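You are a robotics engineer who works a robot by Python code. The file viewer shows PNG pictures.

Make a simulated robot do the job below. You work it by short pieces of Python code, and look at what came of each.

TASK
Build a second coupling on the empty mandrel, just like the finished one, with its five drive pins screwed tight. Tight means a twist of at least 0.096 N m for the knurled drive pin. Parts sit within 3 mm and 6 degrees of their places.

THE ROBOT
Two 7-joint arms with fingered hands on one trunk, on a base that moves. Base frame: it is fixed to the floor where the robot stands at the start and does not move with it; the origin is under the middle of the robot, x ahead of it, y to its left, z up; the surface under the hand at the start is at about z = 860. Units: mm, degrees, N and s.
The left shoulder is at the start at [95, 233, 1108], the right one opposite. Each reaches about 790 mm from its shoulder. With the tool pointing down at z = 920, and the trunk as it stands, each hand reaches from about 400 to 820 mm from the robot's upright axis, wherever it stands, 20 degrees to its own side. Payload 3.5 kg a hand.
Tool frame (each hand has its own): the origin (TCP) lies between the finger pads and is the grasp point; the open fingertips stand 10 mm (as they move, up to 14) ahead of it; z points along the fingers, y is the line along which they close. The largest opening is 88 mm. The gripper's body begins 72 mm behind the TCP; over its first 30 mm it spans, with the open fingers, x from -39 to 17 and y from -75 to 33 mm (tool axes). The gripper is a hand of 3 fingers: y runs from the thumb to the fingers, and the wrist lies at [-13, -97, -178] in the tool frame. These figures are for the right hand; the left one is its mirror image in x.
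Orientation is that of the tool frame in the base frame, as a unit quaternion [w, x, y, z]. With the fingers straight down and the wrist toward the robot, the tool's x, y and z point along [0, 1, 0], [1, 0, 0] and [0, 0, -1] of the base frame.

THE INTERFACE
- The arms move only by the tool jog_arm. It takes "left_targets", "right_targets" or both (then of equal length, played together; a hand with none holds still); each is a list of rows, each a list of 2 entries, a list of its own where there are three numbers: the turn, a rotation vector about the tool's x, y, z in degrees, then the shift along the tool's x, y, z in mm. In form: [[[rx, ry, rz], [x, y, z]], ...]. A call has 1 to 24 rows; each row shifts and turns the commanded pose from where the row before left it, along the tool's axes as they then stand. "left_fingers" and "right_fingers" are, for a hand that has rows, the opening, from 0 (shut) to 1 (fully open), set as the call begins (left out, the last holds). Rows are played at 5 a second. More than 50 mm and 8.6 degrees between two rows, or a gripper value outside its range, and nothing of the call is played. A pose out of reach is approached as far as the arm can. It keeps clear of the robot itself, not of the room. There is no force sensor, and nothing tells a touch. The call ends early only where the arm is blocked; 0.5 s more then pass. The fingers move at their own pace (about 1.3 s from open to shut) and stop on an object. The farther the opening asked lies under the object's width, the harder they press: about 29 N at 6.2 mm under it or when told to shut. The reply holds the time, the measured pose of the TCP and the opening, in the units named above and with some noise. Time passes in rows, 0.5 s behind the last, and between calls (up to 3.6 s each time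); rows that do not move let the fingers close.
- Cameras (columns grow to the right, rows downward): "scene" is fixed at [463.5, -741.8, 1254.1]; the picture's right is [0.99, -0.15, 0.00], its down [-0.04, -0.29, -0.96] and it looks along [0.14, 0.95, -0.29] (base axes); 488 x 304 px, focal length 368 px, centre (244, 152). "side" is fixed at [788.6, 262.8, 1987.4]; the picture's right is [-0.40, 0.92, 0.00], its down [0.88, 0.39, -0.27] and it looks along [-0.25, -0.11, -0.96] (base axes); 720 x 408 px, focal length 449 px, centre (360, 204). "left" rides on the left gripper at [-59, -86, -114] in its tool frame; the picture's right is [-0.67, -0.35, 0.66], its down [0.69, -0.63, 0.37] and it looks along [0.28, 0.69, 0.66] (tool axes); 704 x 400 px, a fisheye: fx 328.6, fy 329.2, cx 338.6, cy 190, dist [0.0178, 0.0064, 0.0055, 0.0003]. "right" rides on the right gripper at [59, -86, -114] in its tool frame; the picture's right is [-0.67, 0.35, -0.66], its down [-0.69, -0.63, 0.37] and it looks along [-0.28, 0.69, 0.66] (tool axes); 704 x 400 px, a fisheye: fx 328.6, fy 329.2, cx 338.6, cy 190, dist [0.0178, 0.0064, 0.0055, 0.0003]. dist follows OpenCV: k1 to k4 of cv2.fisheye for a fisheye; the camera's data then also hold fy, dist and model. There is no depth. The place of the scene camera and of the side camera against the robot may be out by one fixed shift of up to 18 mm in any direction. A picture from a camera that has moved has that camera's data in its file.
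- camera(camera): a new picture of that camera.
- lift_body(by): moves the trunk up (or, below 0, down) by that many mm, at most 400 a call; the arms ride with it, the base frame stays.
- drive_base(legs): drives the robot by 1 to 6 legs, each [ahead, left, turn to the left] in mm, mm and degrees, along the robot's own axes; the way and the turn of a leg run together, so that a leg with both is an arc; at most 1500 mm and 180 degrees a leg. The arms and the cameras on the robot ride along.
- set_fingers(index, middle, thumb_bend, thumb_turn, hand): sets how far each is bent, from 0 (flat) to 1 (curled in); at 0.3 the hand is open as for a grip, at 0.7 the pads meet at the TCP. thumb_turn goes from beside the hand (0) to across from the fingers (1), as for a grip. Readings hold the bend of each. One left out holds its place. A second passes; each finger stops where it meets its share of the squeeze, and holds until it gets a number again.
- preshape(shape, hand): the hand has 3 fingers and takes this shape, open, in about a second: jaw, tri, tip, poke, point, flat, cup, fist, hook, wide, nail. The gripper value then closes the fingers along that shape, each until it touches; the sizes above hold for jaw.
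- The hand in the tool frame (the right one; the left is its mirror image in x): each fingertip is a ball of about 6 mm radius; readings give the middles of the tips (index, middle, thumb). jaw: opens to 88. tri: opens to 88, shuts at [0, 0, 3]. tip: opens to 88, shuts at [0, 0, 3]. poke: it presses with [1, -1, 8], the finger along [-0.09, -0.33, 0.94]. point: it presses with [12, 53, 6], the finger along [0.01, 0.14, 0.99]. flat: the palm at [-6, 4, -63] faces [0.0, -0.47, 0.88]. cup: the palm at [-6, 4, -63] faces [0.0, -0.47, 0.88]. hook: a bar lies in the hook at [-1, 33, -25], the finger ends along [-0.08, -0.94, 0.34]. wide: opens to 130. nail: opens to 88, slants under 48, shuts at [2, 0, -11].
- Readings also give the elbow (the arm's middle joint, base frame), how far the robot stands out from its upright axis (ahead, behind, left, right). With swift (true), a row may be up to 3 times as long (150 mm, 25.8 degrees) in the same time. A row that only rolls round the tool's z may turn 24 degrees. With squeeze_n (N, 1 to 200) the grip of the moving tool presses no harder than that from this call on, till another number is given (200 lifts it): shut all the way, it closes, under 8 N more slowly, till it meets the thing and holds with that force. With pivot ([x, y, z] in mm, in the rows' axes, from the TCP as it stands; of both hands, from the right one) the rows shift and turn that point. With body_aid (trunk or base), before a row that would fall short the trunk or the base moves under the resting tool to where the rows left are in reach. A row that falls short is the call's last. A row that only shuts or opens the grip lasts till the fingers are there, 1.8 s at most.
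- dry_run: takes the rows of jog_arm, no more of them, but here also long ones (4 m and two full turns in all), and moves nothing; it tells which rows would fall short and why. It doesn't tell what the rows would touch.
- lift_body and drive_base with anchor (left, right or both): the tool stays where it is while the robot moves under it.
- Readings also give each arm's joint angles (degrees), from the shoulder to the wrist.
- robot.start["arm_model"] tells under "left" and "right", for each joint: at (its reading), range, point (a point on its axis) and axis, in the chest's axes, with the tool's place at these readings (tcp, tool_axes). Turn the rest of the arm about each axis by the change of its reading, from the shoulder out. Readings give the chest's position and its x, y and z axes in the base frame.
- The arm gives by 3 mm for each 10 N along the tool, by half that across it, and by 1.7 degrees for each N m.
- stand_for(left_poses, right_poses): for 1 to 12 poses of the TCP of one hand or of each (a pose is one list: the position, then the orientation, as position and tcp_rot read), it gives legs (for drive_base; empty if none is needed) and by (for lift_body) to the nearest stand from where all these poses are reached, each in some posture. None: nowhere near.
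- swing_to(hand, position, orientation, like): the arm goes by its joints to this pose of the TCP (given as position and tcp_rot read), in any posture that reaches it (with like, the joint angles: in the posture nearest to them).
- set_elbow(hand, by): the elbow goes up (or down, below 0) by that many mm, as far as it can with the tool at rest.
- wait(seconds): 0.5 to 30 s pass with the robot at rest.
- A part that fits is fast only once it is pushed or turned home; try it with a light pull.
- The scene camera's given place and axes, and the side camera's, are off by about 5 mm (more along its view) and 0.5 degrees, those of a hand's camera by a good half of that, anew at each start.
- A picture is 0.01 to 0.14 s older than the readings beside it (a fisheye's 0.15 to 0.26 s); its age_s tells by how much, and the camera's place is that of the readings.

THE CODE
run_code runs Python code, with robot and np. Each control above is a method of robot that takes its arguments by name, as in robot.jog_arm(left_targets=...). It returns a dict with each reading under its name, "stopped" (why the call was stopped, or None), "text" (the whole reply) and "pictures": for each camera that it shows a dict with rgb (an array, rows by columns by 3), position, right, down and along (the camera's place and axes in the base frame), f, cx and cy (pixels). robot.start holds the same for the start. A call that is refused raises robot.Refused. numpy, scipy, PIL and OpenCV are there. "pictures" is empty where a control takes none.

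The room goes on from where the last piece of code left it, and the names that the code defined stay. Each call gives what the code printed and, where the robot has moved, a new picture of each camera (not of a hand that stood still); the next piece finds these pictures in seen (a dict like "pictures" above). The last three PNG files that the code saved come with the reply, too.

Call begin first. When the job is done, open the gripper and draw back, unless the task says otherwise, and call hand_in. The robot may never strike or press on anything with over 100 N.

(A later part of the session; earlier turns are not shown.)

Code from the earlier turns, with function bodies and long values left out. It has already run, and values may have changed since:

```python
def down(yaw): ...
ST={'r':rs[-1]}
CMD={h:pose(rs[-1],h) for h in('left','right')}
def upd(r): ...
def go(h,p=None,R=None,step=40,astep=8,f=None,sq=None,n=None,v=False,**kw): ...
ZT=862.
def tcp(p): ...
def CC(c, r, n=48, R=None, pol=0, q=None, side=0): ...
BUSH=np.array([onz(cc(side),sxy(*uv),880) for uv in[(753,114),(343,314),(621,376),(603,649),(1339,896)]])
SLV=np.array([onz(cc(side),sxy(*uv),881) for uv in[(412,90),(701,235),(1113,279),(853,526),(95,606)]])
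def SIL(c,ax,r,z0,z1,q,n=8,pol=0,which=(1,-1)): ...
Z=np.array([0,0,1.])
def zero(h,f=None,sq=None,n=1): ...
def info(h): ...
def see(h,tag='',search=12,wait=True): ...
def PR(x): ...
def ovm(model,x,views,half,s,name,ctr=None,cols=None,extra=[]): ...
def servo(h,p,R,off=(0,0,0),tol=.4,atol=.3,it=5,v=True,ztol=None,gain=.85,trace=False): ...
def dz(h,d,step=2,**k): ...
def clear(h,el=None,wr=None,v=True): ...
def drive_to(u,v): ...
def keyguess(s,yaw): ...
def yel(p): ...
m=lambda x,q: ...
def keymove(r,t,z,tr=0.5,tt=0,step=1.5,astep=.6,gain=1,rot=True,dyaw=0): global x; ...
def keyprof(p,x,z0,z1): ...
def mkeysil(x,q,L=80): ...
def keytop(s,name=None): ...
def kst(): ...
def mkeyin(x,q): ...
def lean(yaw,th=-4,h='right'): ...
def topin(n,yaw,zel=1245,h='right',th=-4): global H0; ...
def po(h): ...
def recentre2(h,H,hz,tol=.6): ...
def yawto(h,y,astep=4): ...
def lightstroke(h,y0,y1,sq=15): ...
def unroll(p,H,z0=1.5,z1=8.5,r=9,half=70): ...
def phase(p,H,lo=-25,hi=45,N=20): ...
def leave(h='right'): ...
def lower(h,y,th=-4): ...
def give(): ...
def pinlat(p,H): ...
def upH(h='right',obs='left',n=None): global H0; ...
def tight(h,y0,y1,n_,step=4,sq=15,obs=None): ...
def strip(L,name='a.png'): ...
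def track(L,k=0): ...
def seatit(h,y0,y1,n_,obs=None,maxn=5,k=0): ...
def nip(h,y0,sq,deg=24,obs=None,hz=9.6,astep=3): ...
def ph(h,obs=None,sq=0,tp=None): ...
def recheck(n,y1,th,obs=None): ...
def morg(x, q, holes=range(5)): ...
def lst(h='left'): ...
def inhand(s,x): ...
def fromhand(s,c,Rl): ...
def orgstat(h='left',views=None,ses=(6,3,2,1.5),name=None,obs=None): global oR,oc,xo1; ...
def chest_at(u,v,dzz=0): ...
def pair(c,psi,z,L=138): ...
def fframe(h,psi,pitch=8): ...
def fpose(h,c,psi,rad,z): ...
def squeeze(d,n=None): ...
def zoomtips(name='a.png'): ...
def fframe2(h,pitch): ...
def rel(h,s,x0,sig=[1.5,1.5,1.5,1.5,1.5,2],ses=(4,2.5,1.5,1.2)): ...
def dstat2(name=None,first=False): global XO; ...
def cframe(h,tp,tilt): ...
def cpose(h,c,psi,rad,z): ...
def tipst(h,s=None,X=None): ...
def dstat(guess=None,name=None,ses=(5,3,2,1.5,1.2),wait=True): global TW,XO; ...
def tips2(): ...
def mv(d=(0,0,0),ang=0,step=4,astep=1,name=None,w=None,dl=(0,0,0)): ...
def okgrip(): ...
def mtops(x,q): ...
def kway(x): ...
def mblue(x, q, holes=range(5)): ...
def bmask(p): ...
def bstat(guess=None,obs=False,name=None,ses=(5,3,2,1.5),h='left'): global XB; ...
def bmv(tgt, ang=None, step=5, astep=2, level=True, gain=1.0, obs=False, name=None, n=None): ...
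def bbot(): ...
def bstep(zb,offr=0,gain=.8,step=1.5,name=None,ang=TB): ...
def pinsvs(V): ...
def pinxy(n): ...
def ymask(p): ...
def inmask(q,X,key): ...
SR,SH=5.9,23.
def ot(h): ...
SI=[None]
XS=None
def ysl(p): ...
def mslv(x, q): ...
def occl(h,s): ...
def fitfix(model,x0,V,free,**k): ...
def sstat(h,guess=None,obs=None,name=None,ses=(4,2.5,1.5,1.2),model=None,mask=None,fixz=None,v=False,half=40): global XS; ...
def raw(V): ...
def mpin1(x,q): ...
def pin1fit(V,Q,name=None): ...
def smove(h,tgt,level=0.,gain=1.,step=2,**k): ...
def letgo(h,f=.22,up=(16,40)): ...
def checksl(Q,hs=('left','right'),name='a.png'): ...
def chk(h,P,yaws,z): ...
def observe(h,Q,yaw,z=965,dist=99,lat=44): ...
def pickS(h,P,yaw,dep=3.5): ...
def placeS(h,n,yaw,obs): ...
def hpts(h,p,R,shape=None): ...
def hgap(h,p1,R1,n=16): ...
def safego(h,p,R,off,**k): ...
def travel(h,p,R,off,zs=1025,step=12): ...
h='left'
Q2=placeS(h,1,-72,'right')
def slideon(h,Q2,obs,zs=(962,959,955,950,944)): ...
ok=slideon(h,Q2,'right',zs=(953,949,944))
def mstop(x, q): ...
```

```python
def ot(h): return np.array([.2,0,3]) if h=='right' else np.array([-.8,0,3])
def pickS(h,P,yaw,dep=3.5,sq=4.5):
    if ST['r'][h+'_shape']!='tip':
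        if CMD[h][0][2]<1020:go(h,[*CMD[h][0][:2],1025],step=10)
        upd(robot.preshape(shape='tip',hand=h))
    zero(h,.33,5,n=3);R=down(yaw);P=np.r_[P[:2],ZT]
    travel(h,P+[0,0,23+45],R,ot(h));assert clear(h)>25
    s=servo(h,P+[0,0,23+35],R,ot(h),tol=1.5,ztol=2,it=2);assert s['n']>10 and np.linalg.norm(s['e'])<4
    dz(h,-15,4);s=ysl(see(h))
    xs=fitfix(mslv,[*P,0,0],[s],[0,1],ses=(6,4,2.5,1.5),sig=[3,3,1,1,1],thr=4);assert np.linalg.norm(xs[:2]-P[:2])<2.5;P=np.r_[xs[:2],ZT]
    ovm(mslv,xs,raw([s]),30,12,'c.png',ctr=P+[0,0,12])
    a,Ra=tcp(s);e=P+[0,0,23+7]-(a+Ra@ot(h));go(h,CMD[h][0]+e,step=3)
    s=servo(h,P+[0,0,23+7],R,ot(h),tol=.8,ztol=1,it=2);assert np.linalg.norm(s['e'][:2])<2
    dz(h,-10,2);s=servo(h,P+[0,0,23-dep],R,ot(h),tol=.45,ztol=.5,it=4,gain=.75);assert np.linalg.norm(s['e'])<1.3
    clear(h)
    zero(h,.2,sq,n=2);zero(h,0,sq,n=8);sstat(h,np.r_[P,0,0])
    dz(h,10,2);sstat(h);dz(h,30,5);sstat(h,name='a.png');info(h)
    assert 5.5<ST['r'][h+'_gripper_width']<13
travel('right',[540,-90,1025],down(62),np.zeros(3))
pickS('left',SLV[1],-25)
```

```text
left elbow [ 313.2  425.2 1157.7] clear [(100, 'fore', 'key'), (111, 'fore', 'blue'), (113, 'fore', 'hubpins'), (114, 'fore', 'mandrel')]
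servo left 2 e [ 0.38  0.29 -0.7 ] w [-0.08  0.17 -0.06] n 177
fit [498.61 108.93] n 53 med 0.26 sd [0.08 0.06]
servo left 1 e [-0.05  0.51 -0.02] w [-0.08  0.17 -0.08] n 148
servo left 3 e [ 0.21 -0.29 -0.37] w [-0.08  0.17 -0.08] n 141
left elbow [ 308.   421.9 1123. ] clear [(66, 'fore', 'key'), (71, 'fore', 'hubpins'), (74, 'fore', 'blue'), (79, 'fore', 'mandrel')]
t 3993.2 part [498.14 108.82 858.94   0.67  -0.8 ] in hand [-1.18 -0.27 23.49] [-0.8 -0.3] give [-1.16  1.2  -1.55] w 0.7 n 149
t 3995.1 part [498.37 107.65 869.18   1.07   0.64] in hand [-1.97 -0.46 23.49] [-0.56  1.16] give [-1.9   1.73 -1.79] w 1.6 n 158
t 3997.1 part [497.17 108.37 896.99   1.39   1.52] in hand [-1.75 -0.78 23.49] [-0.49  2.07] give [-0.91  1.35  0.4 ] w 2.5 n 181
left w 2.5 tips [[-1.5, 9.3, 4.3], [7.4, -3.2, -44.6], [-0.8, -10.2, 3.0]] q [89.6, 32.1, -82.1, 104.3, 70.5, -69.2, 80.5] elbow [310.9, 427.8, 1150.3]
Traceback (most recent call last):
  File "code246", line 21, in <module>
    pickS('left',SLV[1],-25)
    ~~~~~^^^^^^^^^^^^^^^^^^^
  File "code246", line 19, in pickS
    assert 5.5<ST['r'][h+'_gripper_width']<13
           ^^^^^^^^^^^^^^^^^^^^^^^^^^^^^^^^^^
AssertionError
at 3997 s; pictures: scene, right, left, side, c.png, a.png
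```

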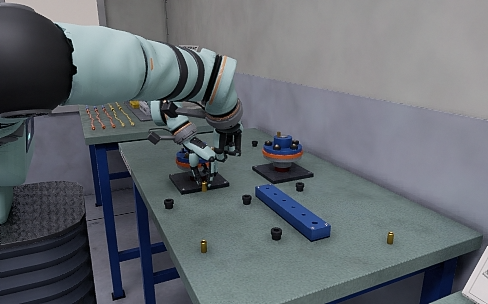

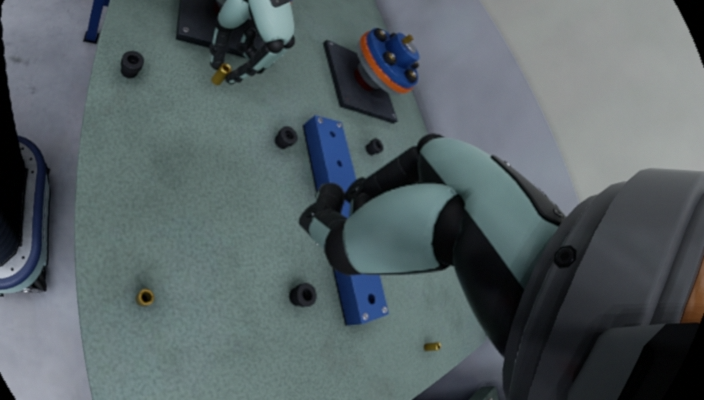

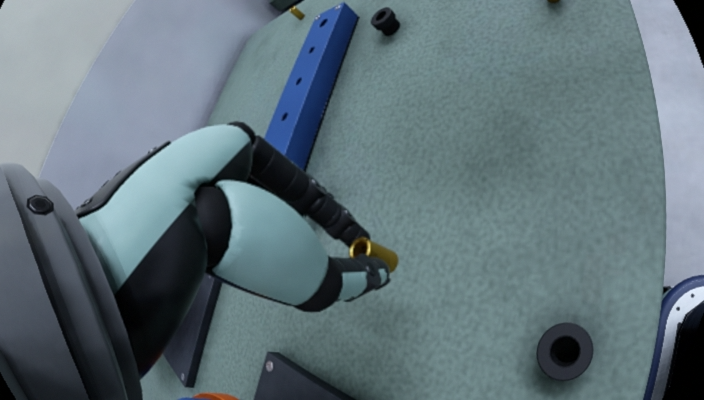

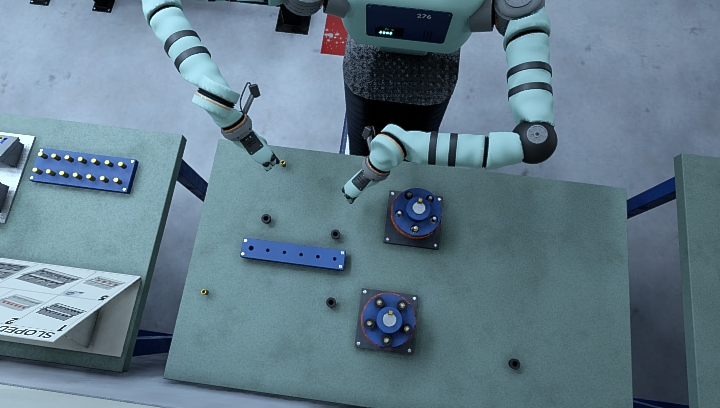

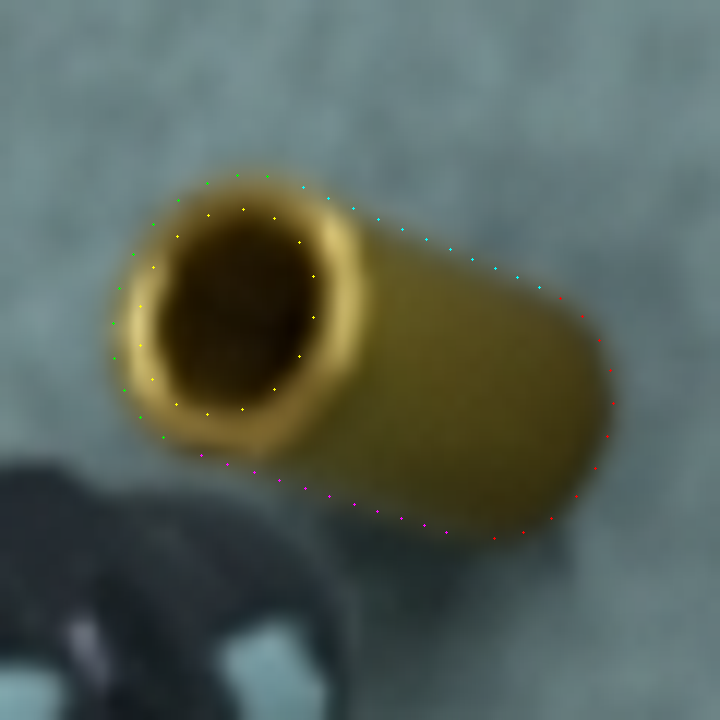

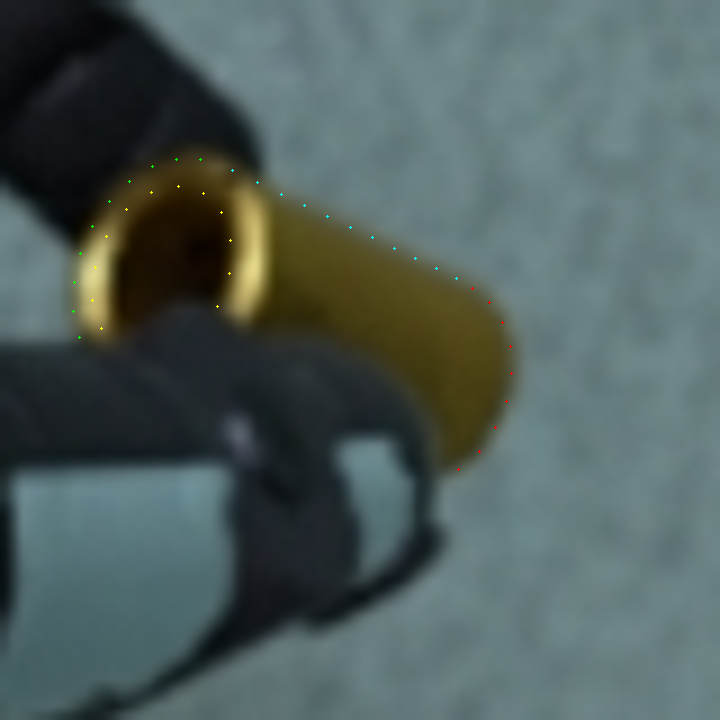

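```python
h='left';dz(h,-35,4)
for i in range(4):
    sstat(h,name='a.png');print(ST['r']['left_fingertips'],ST['r']['left_bend']);upd(robot.wait(seconds=3))
```

```text
t 3999.9 part [497.03 107.89 863.2    1.58   2.07] in hand [-1.86 -0.92 23.49] [-0.41  2.67] give [-0.93  1.78 -0.81] w 2.6 n 151
[[-1.5, 9.3, 4.3], [7.4, -3.2, -44.6], [-0.8, -10.2, 3.0]] [0.64, 0.97, 0.67, 1.0]
t 4003.4 part [497.05 108.   863.25   1.62   2.11] in hand [-1.87 -0.92 23.49] [-0.44  2.72] give [-0.96  1.67 -0.86] w 2.6 n 151
[[-1.5, 9.3, 4.3], [7.4, -3.2, -44.6], [-0.8, -10.2, 3.0]] [0.64, 0.97, 0.67, 1.0]
t 4006.9 part [497.03 108.   863.24   1.63   2.07] in hand [-1.87 -0.94 23.49] [-0.46  2.68] give [-0.96  1.67 -0.86] w 2.6 n 150
[[-1.5, 9.3, 4.3], [7.4, -3.2, -44.6], [-0.8, -10.2, 3.0]] [0.64, 0.97, 0.67, 1.0]
t 4010.4 part [497.04 107.98 863.25   1.35   2.11] in hand [-1.88 -0.93 23.49] [-0.2   2.61] give [-0.96  1.67 -0.86] w 2.6 n 150
[[-1.5, 9.3, 4.3], [7.4, -3.2, -44.6], [-0.8, -10.2, 3.0]] [0.64, 0.97, 0.67, 1.0]
at 4013 s; pictures: scene, left, side, a.png
```

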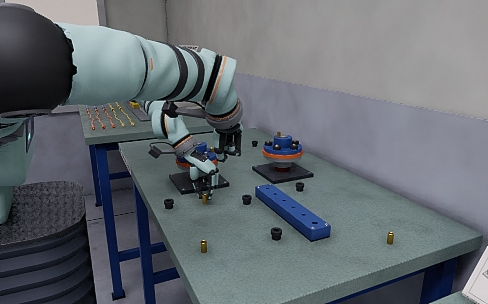

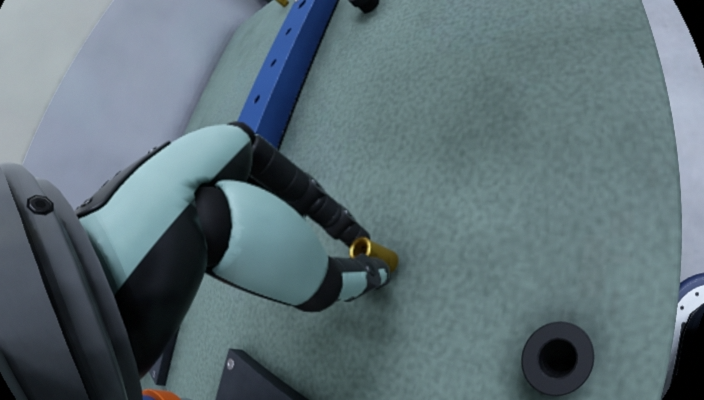

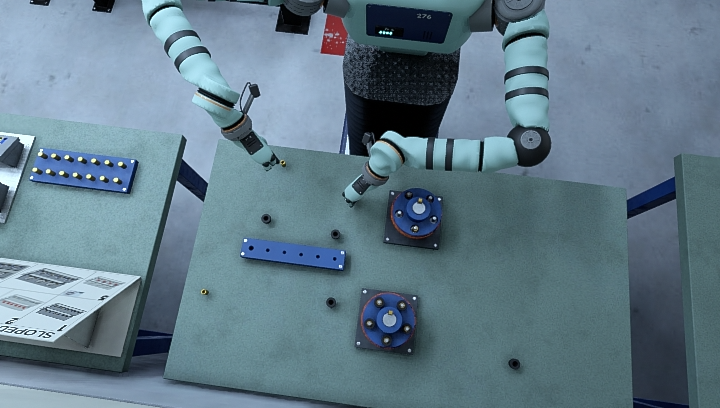

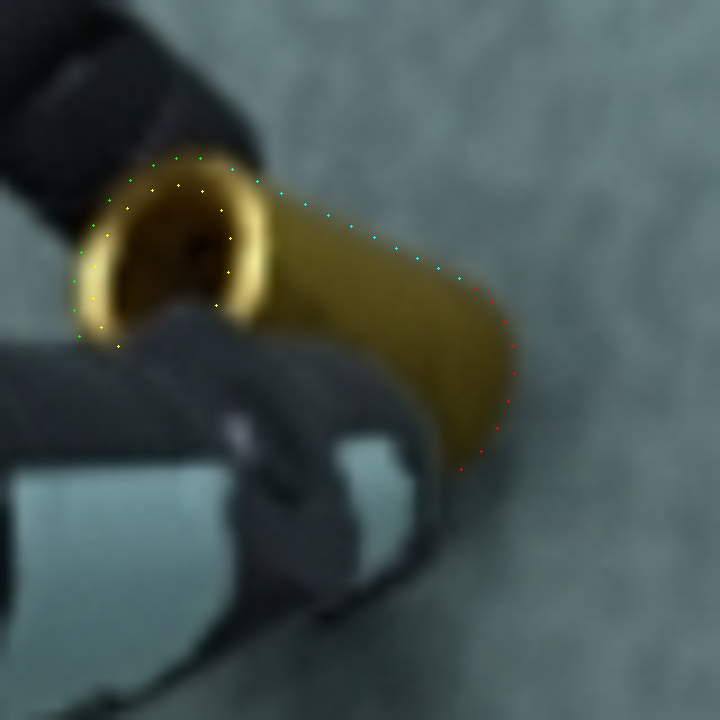

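```python
Q=pinxy(2);travel(h,Q+[0,0,1025],down(-4),ot(h));sstat(h)
observe('right',Q,80,z=1005,dist=118)
Q2=placeS(h,2,-4,'right')
```

```text
t 4021.3 part [ 488.2   306.71 1003.89    1.32    2.67] in hand [-1.98 -0.98 23.49] [-0.99  2.72] give [-0.26  2.45  0.61] w 2.6 n 190
right elbow [ 463.4 -201.4 1201.5] clear [(162, 'cam', 'hubpins'), (165, 'cam', 'key'), (167, 'cam', 'blue'), (173, 'cam', 'mandrel')]
left elbow [ 206.8  543.8 1216.1] clear [(116, 'cam', 'key'), (130, 'cam', 'blue'), (130, 'cam', 'mandrel'), (135, 'cam', 'hubpins')]
t 4030.3 part [487.75 306.8  984.53   1.31   0.91] in hand [-2.2  -1.19 22.63] [-1.16  0.98] give [-0.03  2.13 -0.76] w 2.6 n 163
   pin [489.5  310.26] vs [0.48 0.05]
t 4033.1 part [489.63 310.78 968.22  -0.66   1.24] in hand [-2.58 -1.71 22.41] [-0.43  1.93] give [-1.23  1.11  0.25] w 2.6 n 145
   pin [489.47 310.26] vs [0.46 0.06]
t 4034.1 part [489.61 310.65 966.67  -0.59   0.86] in hand [-2.52 -1.61 22.38] [-0.52  1.56] give [-1.43  0.83 -0.89] w 2.6 n 143
t 4035.2 part [489.71 310.39 964.56  -1.05   0.49] in hand [-2.5  -1.31 22.65] [-0.09  1.15] give [-1.55  0.72 -0.52] w 2.6 n 142
t 4036.0 part [489.74 310.52 964.59  -0.72   0.4 ] in hand [-2.4  -1.31 22.65] [-0.43  1.08] give [-1.96  0.55 -0.21] w 2.6 n 143
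t 4036.9 part [488.43 309.37 964.93  -1.55   0.65] in hand [-2.61 -1.38 22.72] [0.41 1.28] give [-1.16  1.26 -0.61] w 2.6 n 145
t 4037.9 part [488.49 310.25 964.35  -1.29  -0.17] in hand [-2.56 -1.33 22.73] [0.1  0.47] give [-0.48  1.15 -0.66] w 2.6 n 144
err [-0.75  0.02]
at 4038 s; pictures: scene, right, left, side, b.png
```

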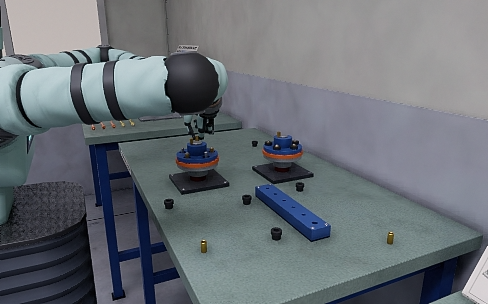

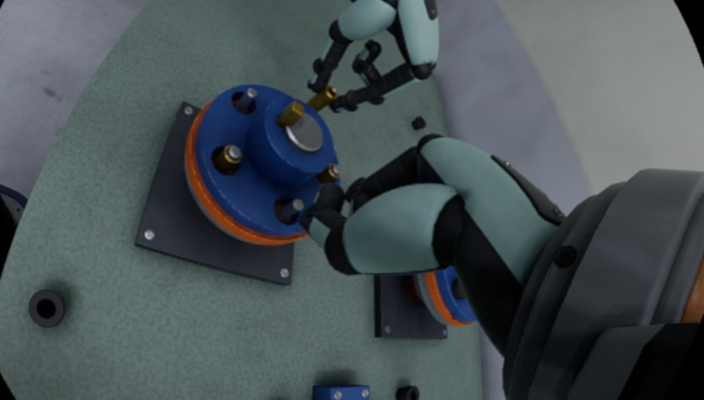

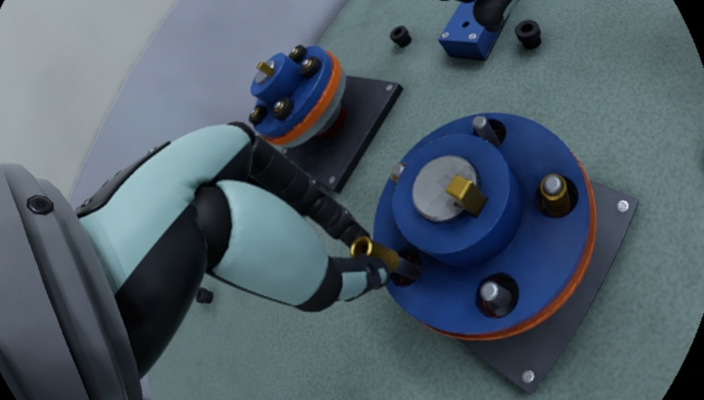

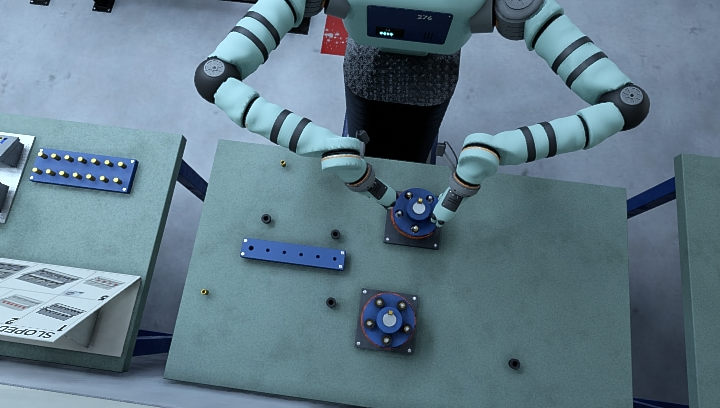

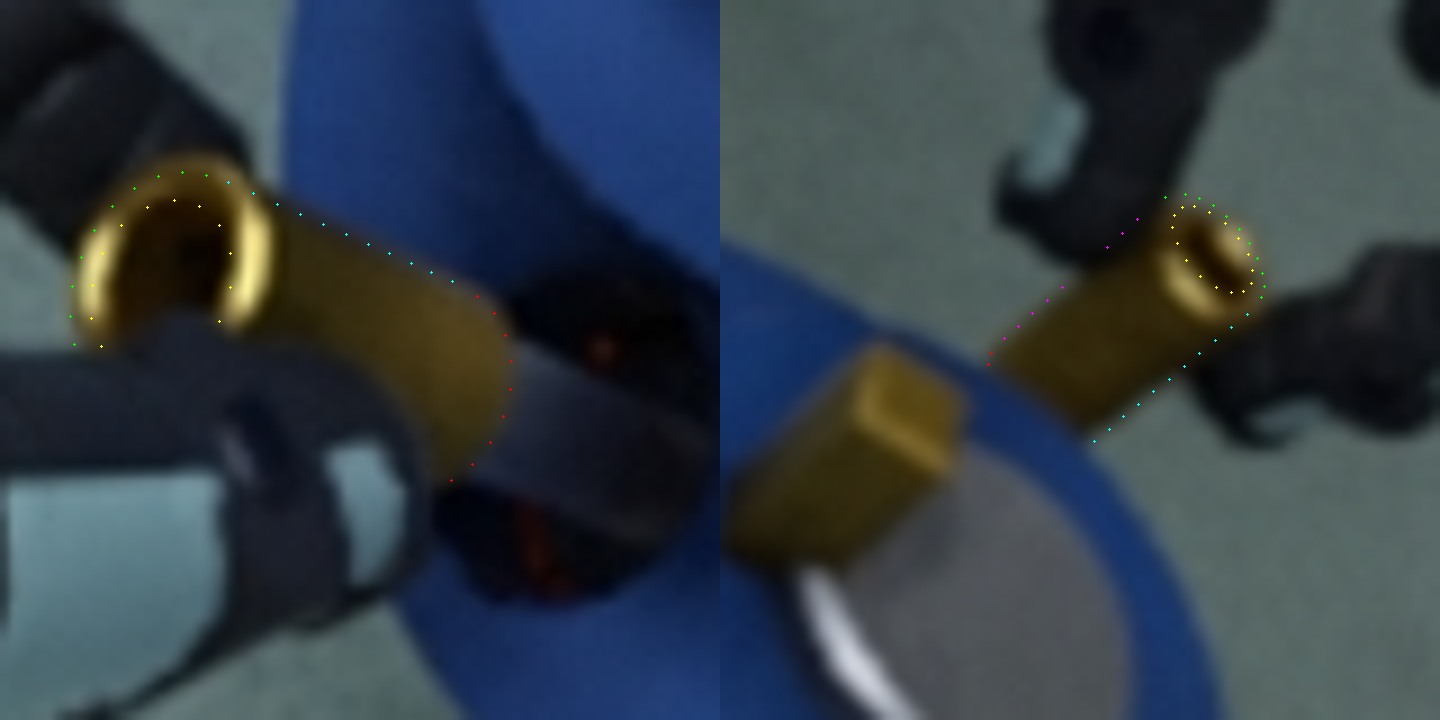

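```python
for i in range(3):
    e=(Q2-XS[:3])[:2]
    if np.linalg.norm(e)<.45:break
    V=smove(h,np.r_[Q2[:2],963.6],gain=1.0,obs='right')
print('err',XS[:2]-Q2[:2])
ok=slideon(h,Q2,'right',zs=(961.5,958,954,950,946));print(ok)
```

```text
t 4038.8 part [489.22 309.93 963.84  -1.49   0.75] in hand [-2.65 -1.45 22.63] [0.36 1.39] give [-0.58  1.38 -0.8 ] w 2.6 n 142
err [-0.02 -0.3 ]
t 4040.2 part [489.08 309.81 961.08  -0.86   0.83] in hand [-2.52 -1.43 22.63] [-0.26  1.51] give [-0.4   1.8  -0.38] w 2.6 n 136
t 4041.7 part [489.55 310.53 956.99   0.61  -0.85] in hand [-1.41 -1.48 23.67] [-1.85 -0.06] give [-0.74  2.38 -0.45] w 0.0 n 135
t 4042.9 part [489.56 310.39 954.42  -0.21   0.15] in hand [-2.31 -1.21 23.44] [-0.97  0.87] give [-0.58  1.55 -0.62] w 1.5 n 132
t 4044.2 part [488.68 310.31 949.9   -0.03   1.95] in hand [-2.6  -1.93 23.15] [-0.99  2.7 ] give [-0.63  1.29 -0.23] w 1.5 n 122
t 4045.3 part [488.84 310.74 945.76   2.63   1.28] in hand [-1.63 -1.94 23.33] [-3.7  2.2] give [-0.75  1.77 -0.19] w 1.8 n 116
True
at 4045 s; pictures: scene, left, side, b.png
```

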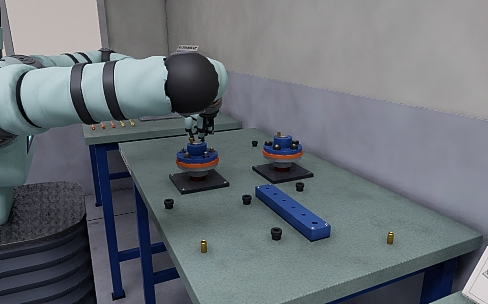

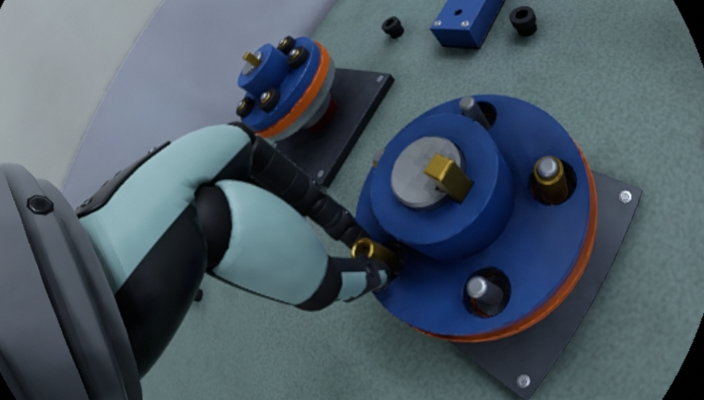

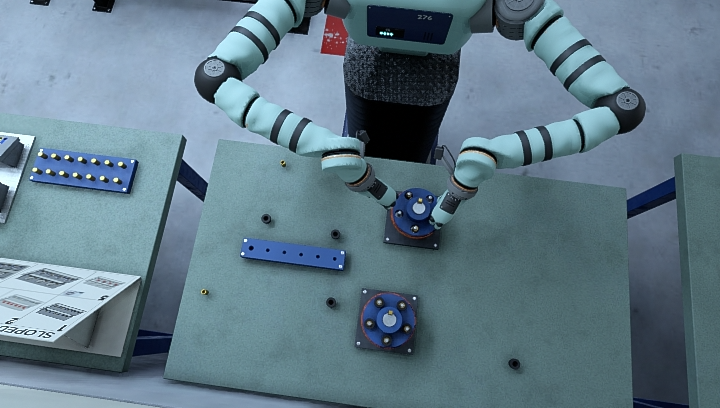

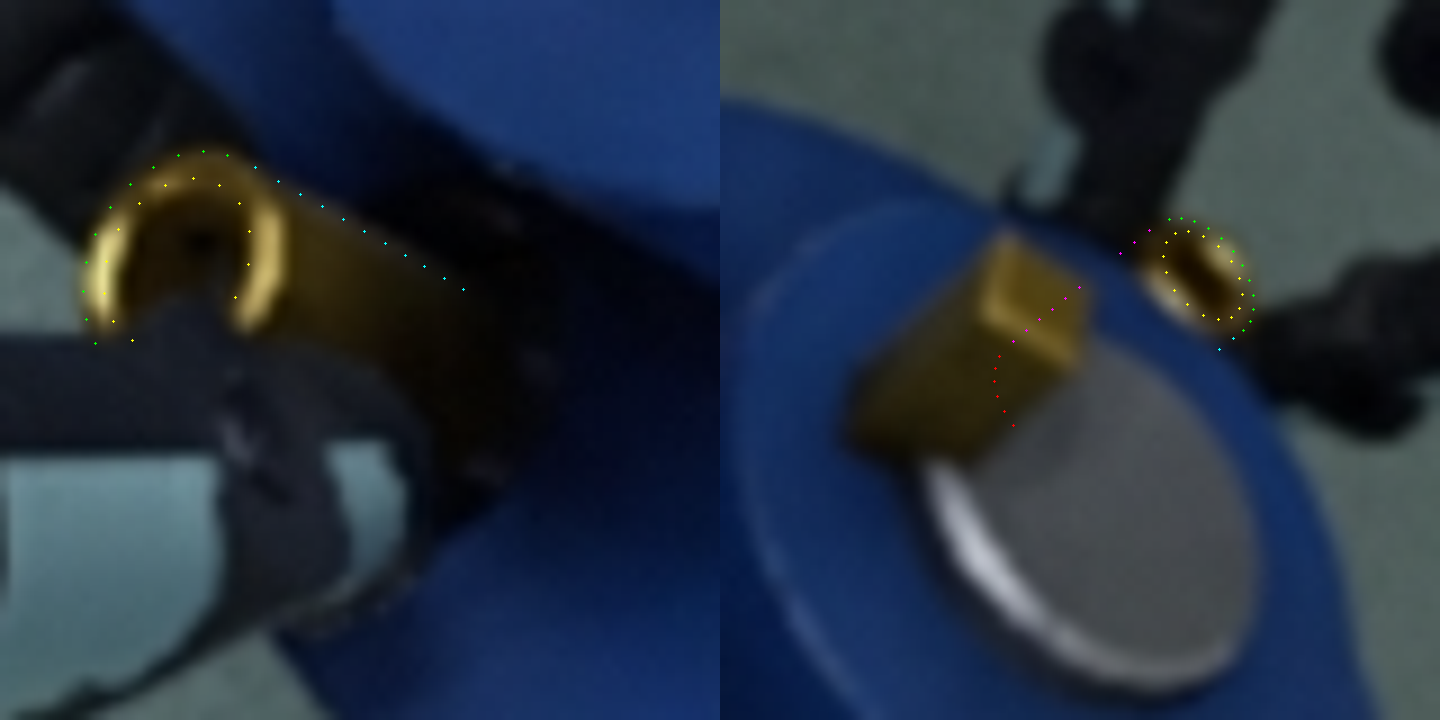

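```python
dz(h,-5.5,1.2);letgo(h);checksl(Q2,hs=('left',),name='b.png')
def observe(h,Q,yaw,z=965,dist=99,lat=44):
    R=down(yaw);p=np.r_[Q[:2],z]-R@np.array([lat if h=='right' else -lat,dist,-5])
    if ST['r'][h+'_shape']!='fist':
        travel(h,np.r_[p[:2],1025],R,np.zeros(3));upd(robot.preshape(shape='fist',hand=h))
    travel(h,p,R,np.zeros(3),zs=1022);clear(h)
observe('left',pinxy(3),-58,z=965,dist=105)
travel('right',[490,-60,1025],down(60),np.zeros(3))
pickS('right',SLV[0],60,sq=5.5)
```

```text
fit [489.17 310.27 958.07] n 19 med 0.14 sd [0.34 0.19 0.76]
left elbow [ 118.5  589.5 1171.1] clear [(165, 'cam', 'table'), (183, 'cam', 'hubpins'), (198, 'cam', 'blue'), (205, 'cam', 'key')]
right elbow [ 301.7 -420.7 1233. ] clear [(137, 'cam', 'table'), (178, 'fore', 'table'), (235, 'upper', 'table'), (362, 'cam', 'hubpins')]
servo right 1 e [-0.78  0.1  -0.01] w [0.07 0.06 0.11] n 155
fit [ 484.48 -107.14] n 52 med 0.36 sd [0.09 0.08]
servo right 1 e [ 0.09 -0.47  0.2 ] w [0.07 0.04 0.12] n 130
servo right 4 e [ 0.45 -0.53  0.17] w [0.08 0.05 0.11] n 121
right elbow [ 318.5 -409.4 1213.7] clear [(88, 'cam', 'table'), (129, 'fore', 'table'), (235, 'upper', 'table'), (352, 'cam', 'hubpins')]
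t 4091.1 part [ 484.55 -107.24  858.94   -0.39   -1.33] in hand [-0.56 -0.27 22.36] [ 1.27 -0.36] give [-0.91 -1.21  0.2 ] w 9.4 n 130
t 4092.9 part [ 482.2  -107.33  870.02   -0.52   -0.27] in hand [ 0.4  -0.51 22.36] [0.41 0.28] give [ 0.5  -0.85 -0.89] w 10.2 n 141
t 4095.1 part [ 484.13 -107.66  898.7    -1.25   -1.1 ] in hand [-0.43 -0.53 22.36] [1.49 0.51] give [-0.73 -0.95  0.44] w 9.6 n 164
right w 9.6 tips [[0.5, 10.5, 2.9], [-7.3, -2.4, -46.7], [0.3, -10.4, 1.1]] q [70.5, 101.9, -84.1, 133.0, 87.4, -31.2, 16.9] elbow [307.7, -415.4, 1232.8]
at 4095 s; pictures: scene, right, left, side, b.png, c.png, a.png
```

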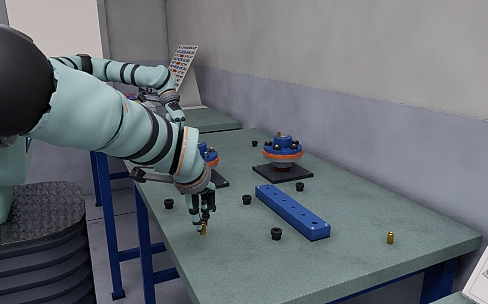

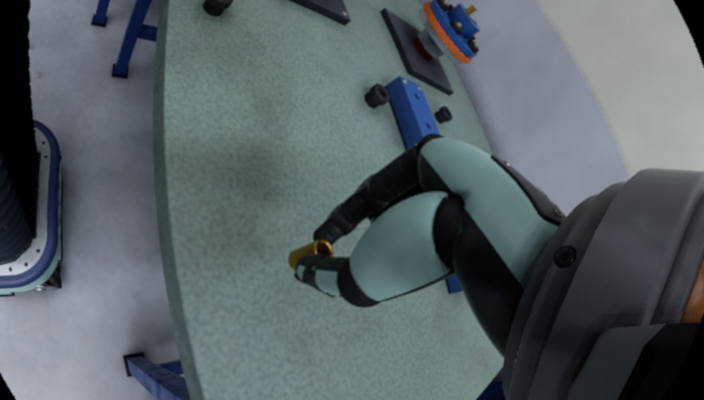

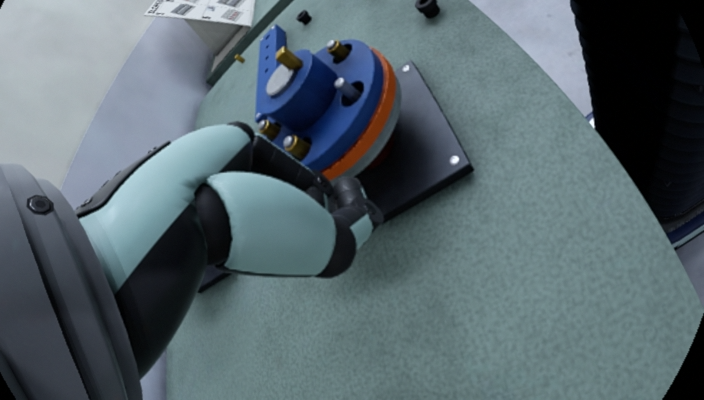

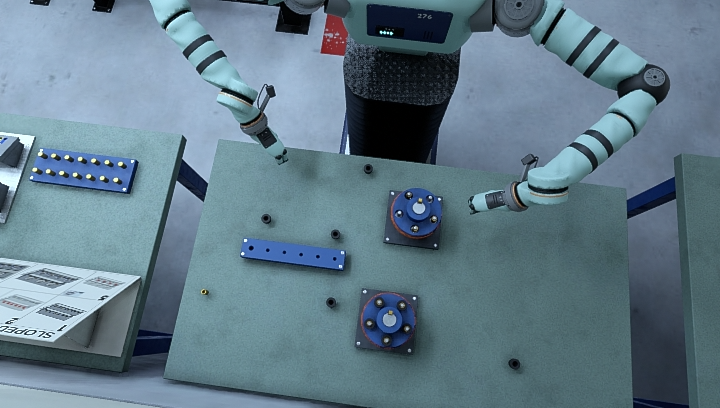

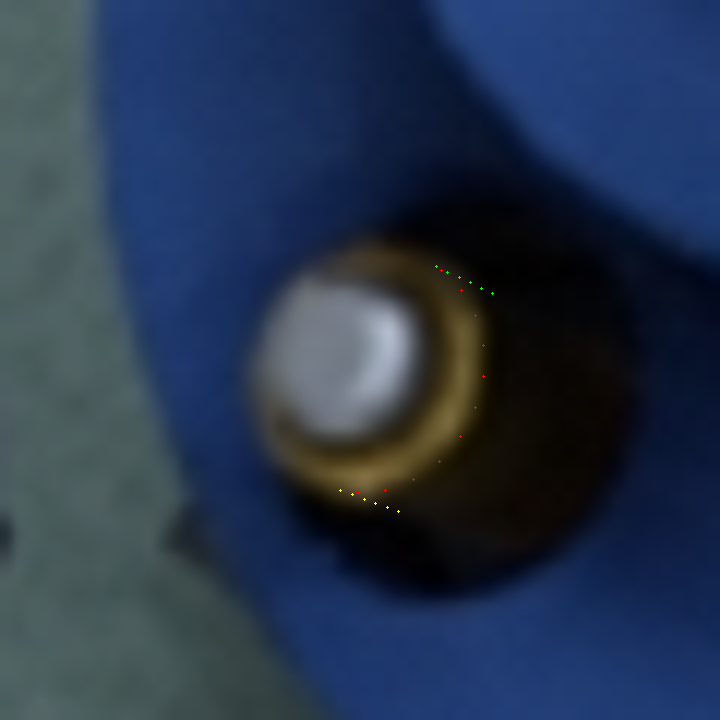

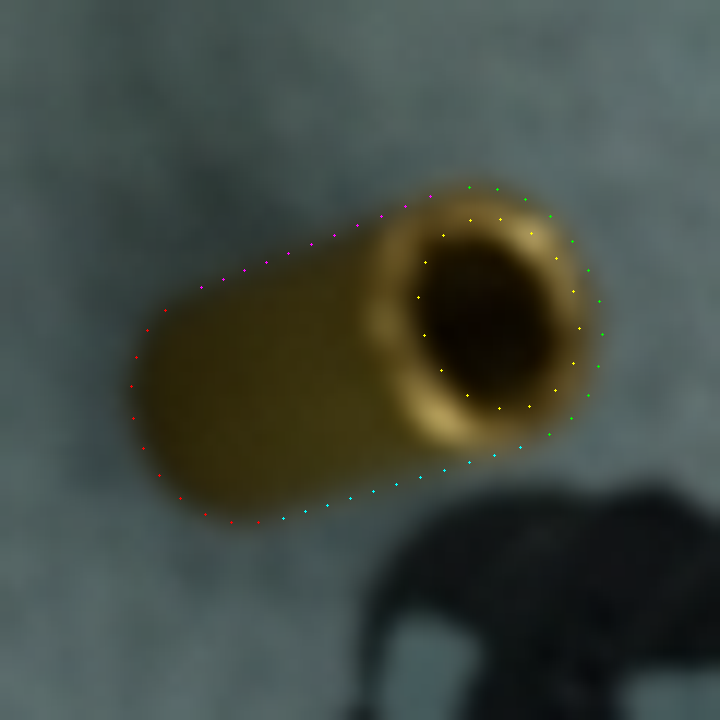

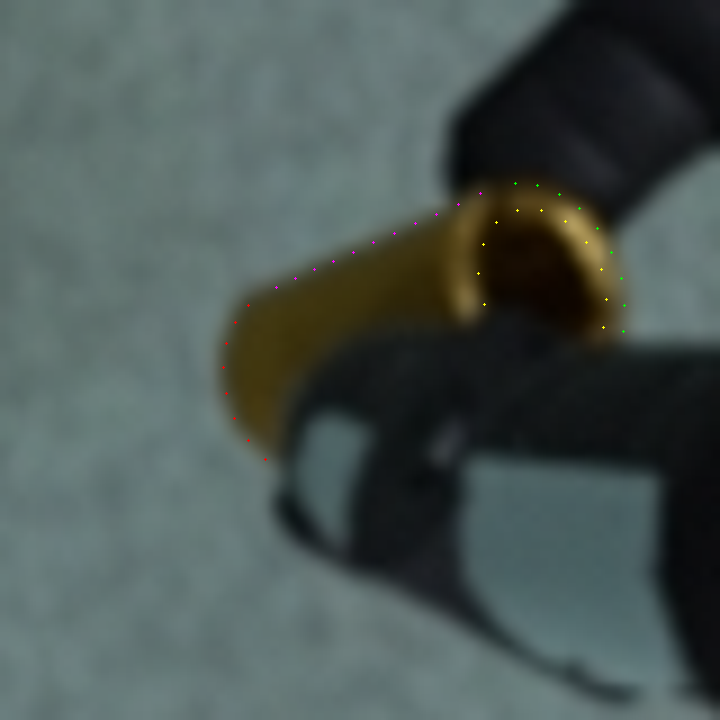

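```python
def placeS(h,n,yaw,obs):
    Q=pinxy(n);travel(h,Q+[0,0,962+22.4-3+22],down(yaw),ot(h),zs=1025);clear(h);info(h)
    V=sstat(h,obs=obs);Qa=pin1fit(V,Q)
    V=smove(h,Q+[0,0,969],level=.8,obs=obs);Qb=pin1fit(V,Q);Q2=(Q+Qa+Qb)/3
    for i in range(7):
        e=np.linalg.norm(XS[:2]-Q2[:2])
        if i and e<.4:break
        V=smove(h,Q2+[0,0,max(965.5-i*.6,963.8)],gain=.9,obs=obs,name='b.png')
    print('err',XS[:2]-Q2[:2]);return Q2
h='right';Q2=placeS(h,3,68,'left')
```

```text
right elbow [ 461.3  -98.6 1215.6] clear [(145, 'cam', 'key'), (153, 'cam', 'hubpins'), (155, 'cam', 'blue'), (159, 'cam', 'mandrel')]
right w 9.7 tips [[-0.1, 10.5, 3.3], [-7.4, -2.6, -44.7], [-0.1, -11.4, 1.6]] q [102.2, 32.5, -79.5, 100.7, 89.2, -64.9, 63.9] elbow [461.3, -98.6, 1215.6]
t 4107.1 part [445.97 281.03 983.9   -1.65   0.71] in hand [-1.31 -1.01 22.93] [0.11 1.68] give [ 0.27  0.12 -0.43] w 9.7 n 118
   pin [445.48 282.71] vs [0.19 0.04]
t 4109.5 part [445.98 283.82 968.97  -0.5    0.88] in hand [-1.1  -1.14 22.84] [-0.56  1.99] give [-0.66 -1.13 -0.31] w 9.7 n 116
   pin [445.48 282.79] vs [0.19 0.12]
t 4110.8 part [444.36 282.5  965.8   -0.89   1.09] in hand [-1.11 -1.24 22.89] [-0.6   2.44] give [ 0.42 -0.89 -0.67] w 9.7 n 115
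t 4111.9 part [444.77 281.87 964.71  -0.26   0.96] in hand [-0.33 -1.14 23.07] [-0.71  1.8 ] give [ 0.27  0.33 -0.66] w 9.7 n 115
t 4113.0 part [445.78 282.4  964.61  -1.1    1.65] in hand [-0.95 -1.24 22.94] [-1.02  2.85] give [ 0.38  0.26 -0.85] w 9.6 n 116
t 4114.0 part [445.28 283.58 963.65  -0.51   1.17] in hand [-0.93 -1.12 22.9 ] [-0.82  2.11] give [ 0.59 -0.52 -0.65] w 9.6 n 116
t 4115.1 part [445.49 282.75 963.78  -0.4    0.7 ] in hand [-1.02 -1.   22.93] [-0.43  1.83] give [ 0.63 -0.39 -0.66] w 9.6 n 117
err [0.07 0.02]
at 4115 s; pictures: scene, right, side, b.png
```

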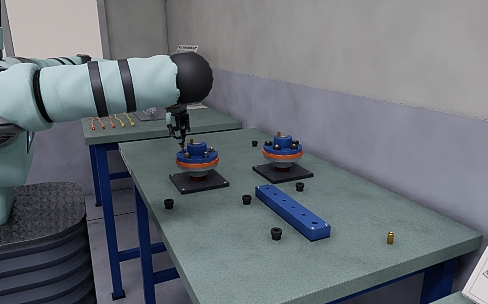

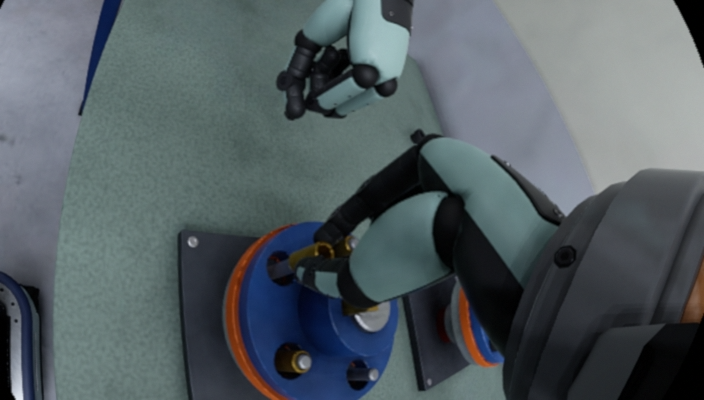

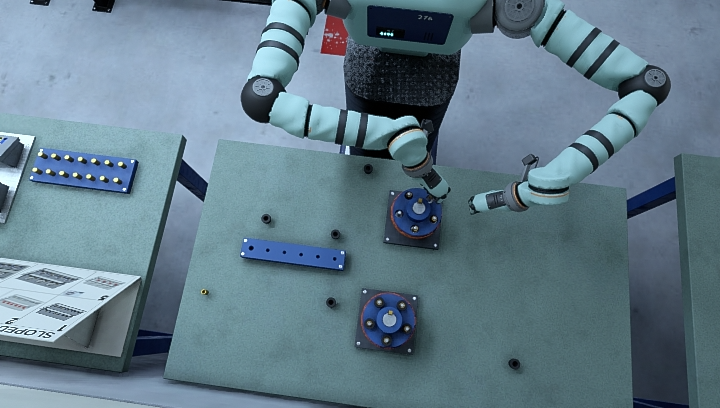

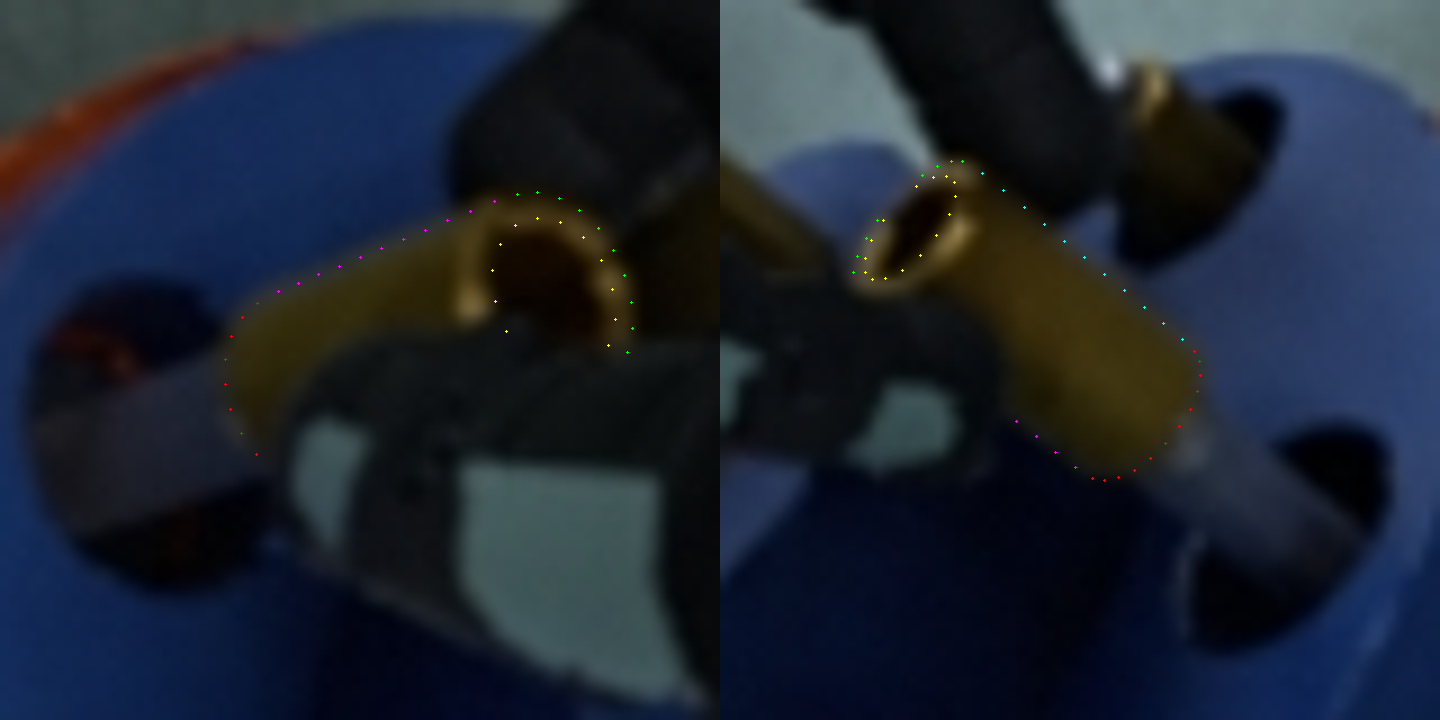

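```python
ok=slideon(h,Q2,'left',zs=(961.5,958,954,950,945));print(ok)
if ok:
    dz(h,-(XS[2]-940.3),1.2);letgo(h);checksl(Q2)
```

```text
t 4116.3 part [444.87 282.91 961.54  -0.04   0.29] in hand [-1.04 -0.97 22.87] [-0.18  1.36] give [ 1.24 -0.54 -0.63] w 9.6 n 115
t 4117.9 part [445.94 282.76 957.71   0.2    1.48] in hand [-0.47 -1.   22.86] [-1.37  1.55] give [-0.08 -0.31 -0.33] w 9.6 n 115
t 4119.0 part [445.81 282.52 954.89  -0.81  -2.62] in hand [-1.91 -0.77 22.76] [2.8  0.97] give [ 0.95 -0.38 -1.12] w 9.6 n 117
t 4120.3 part [445.29 282.49 949.79  -1.16   0.43] in hand [-1.02 -1.15 22.78] [0.08 2.43] give [ 0.72 -0.38 -0.94] w 9.6 n 115
t 4121.6 part [445.35 281.93 944.76  -1.84   0.63] in hand [-0.91 -1.51 22.72] [0.17 3.14] give [ 0.42 -0.18 -0.64] w 9.6 n 117
True
fit [445.5  282.62 957.66] n 45 med 0.24 sd [0.1  0.1  0.13]
at 4128 s; pictures: scene, right, side, b.png, a.png
```

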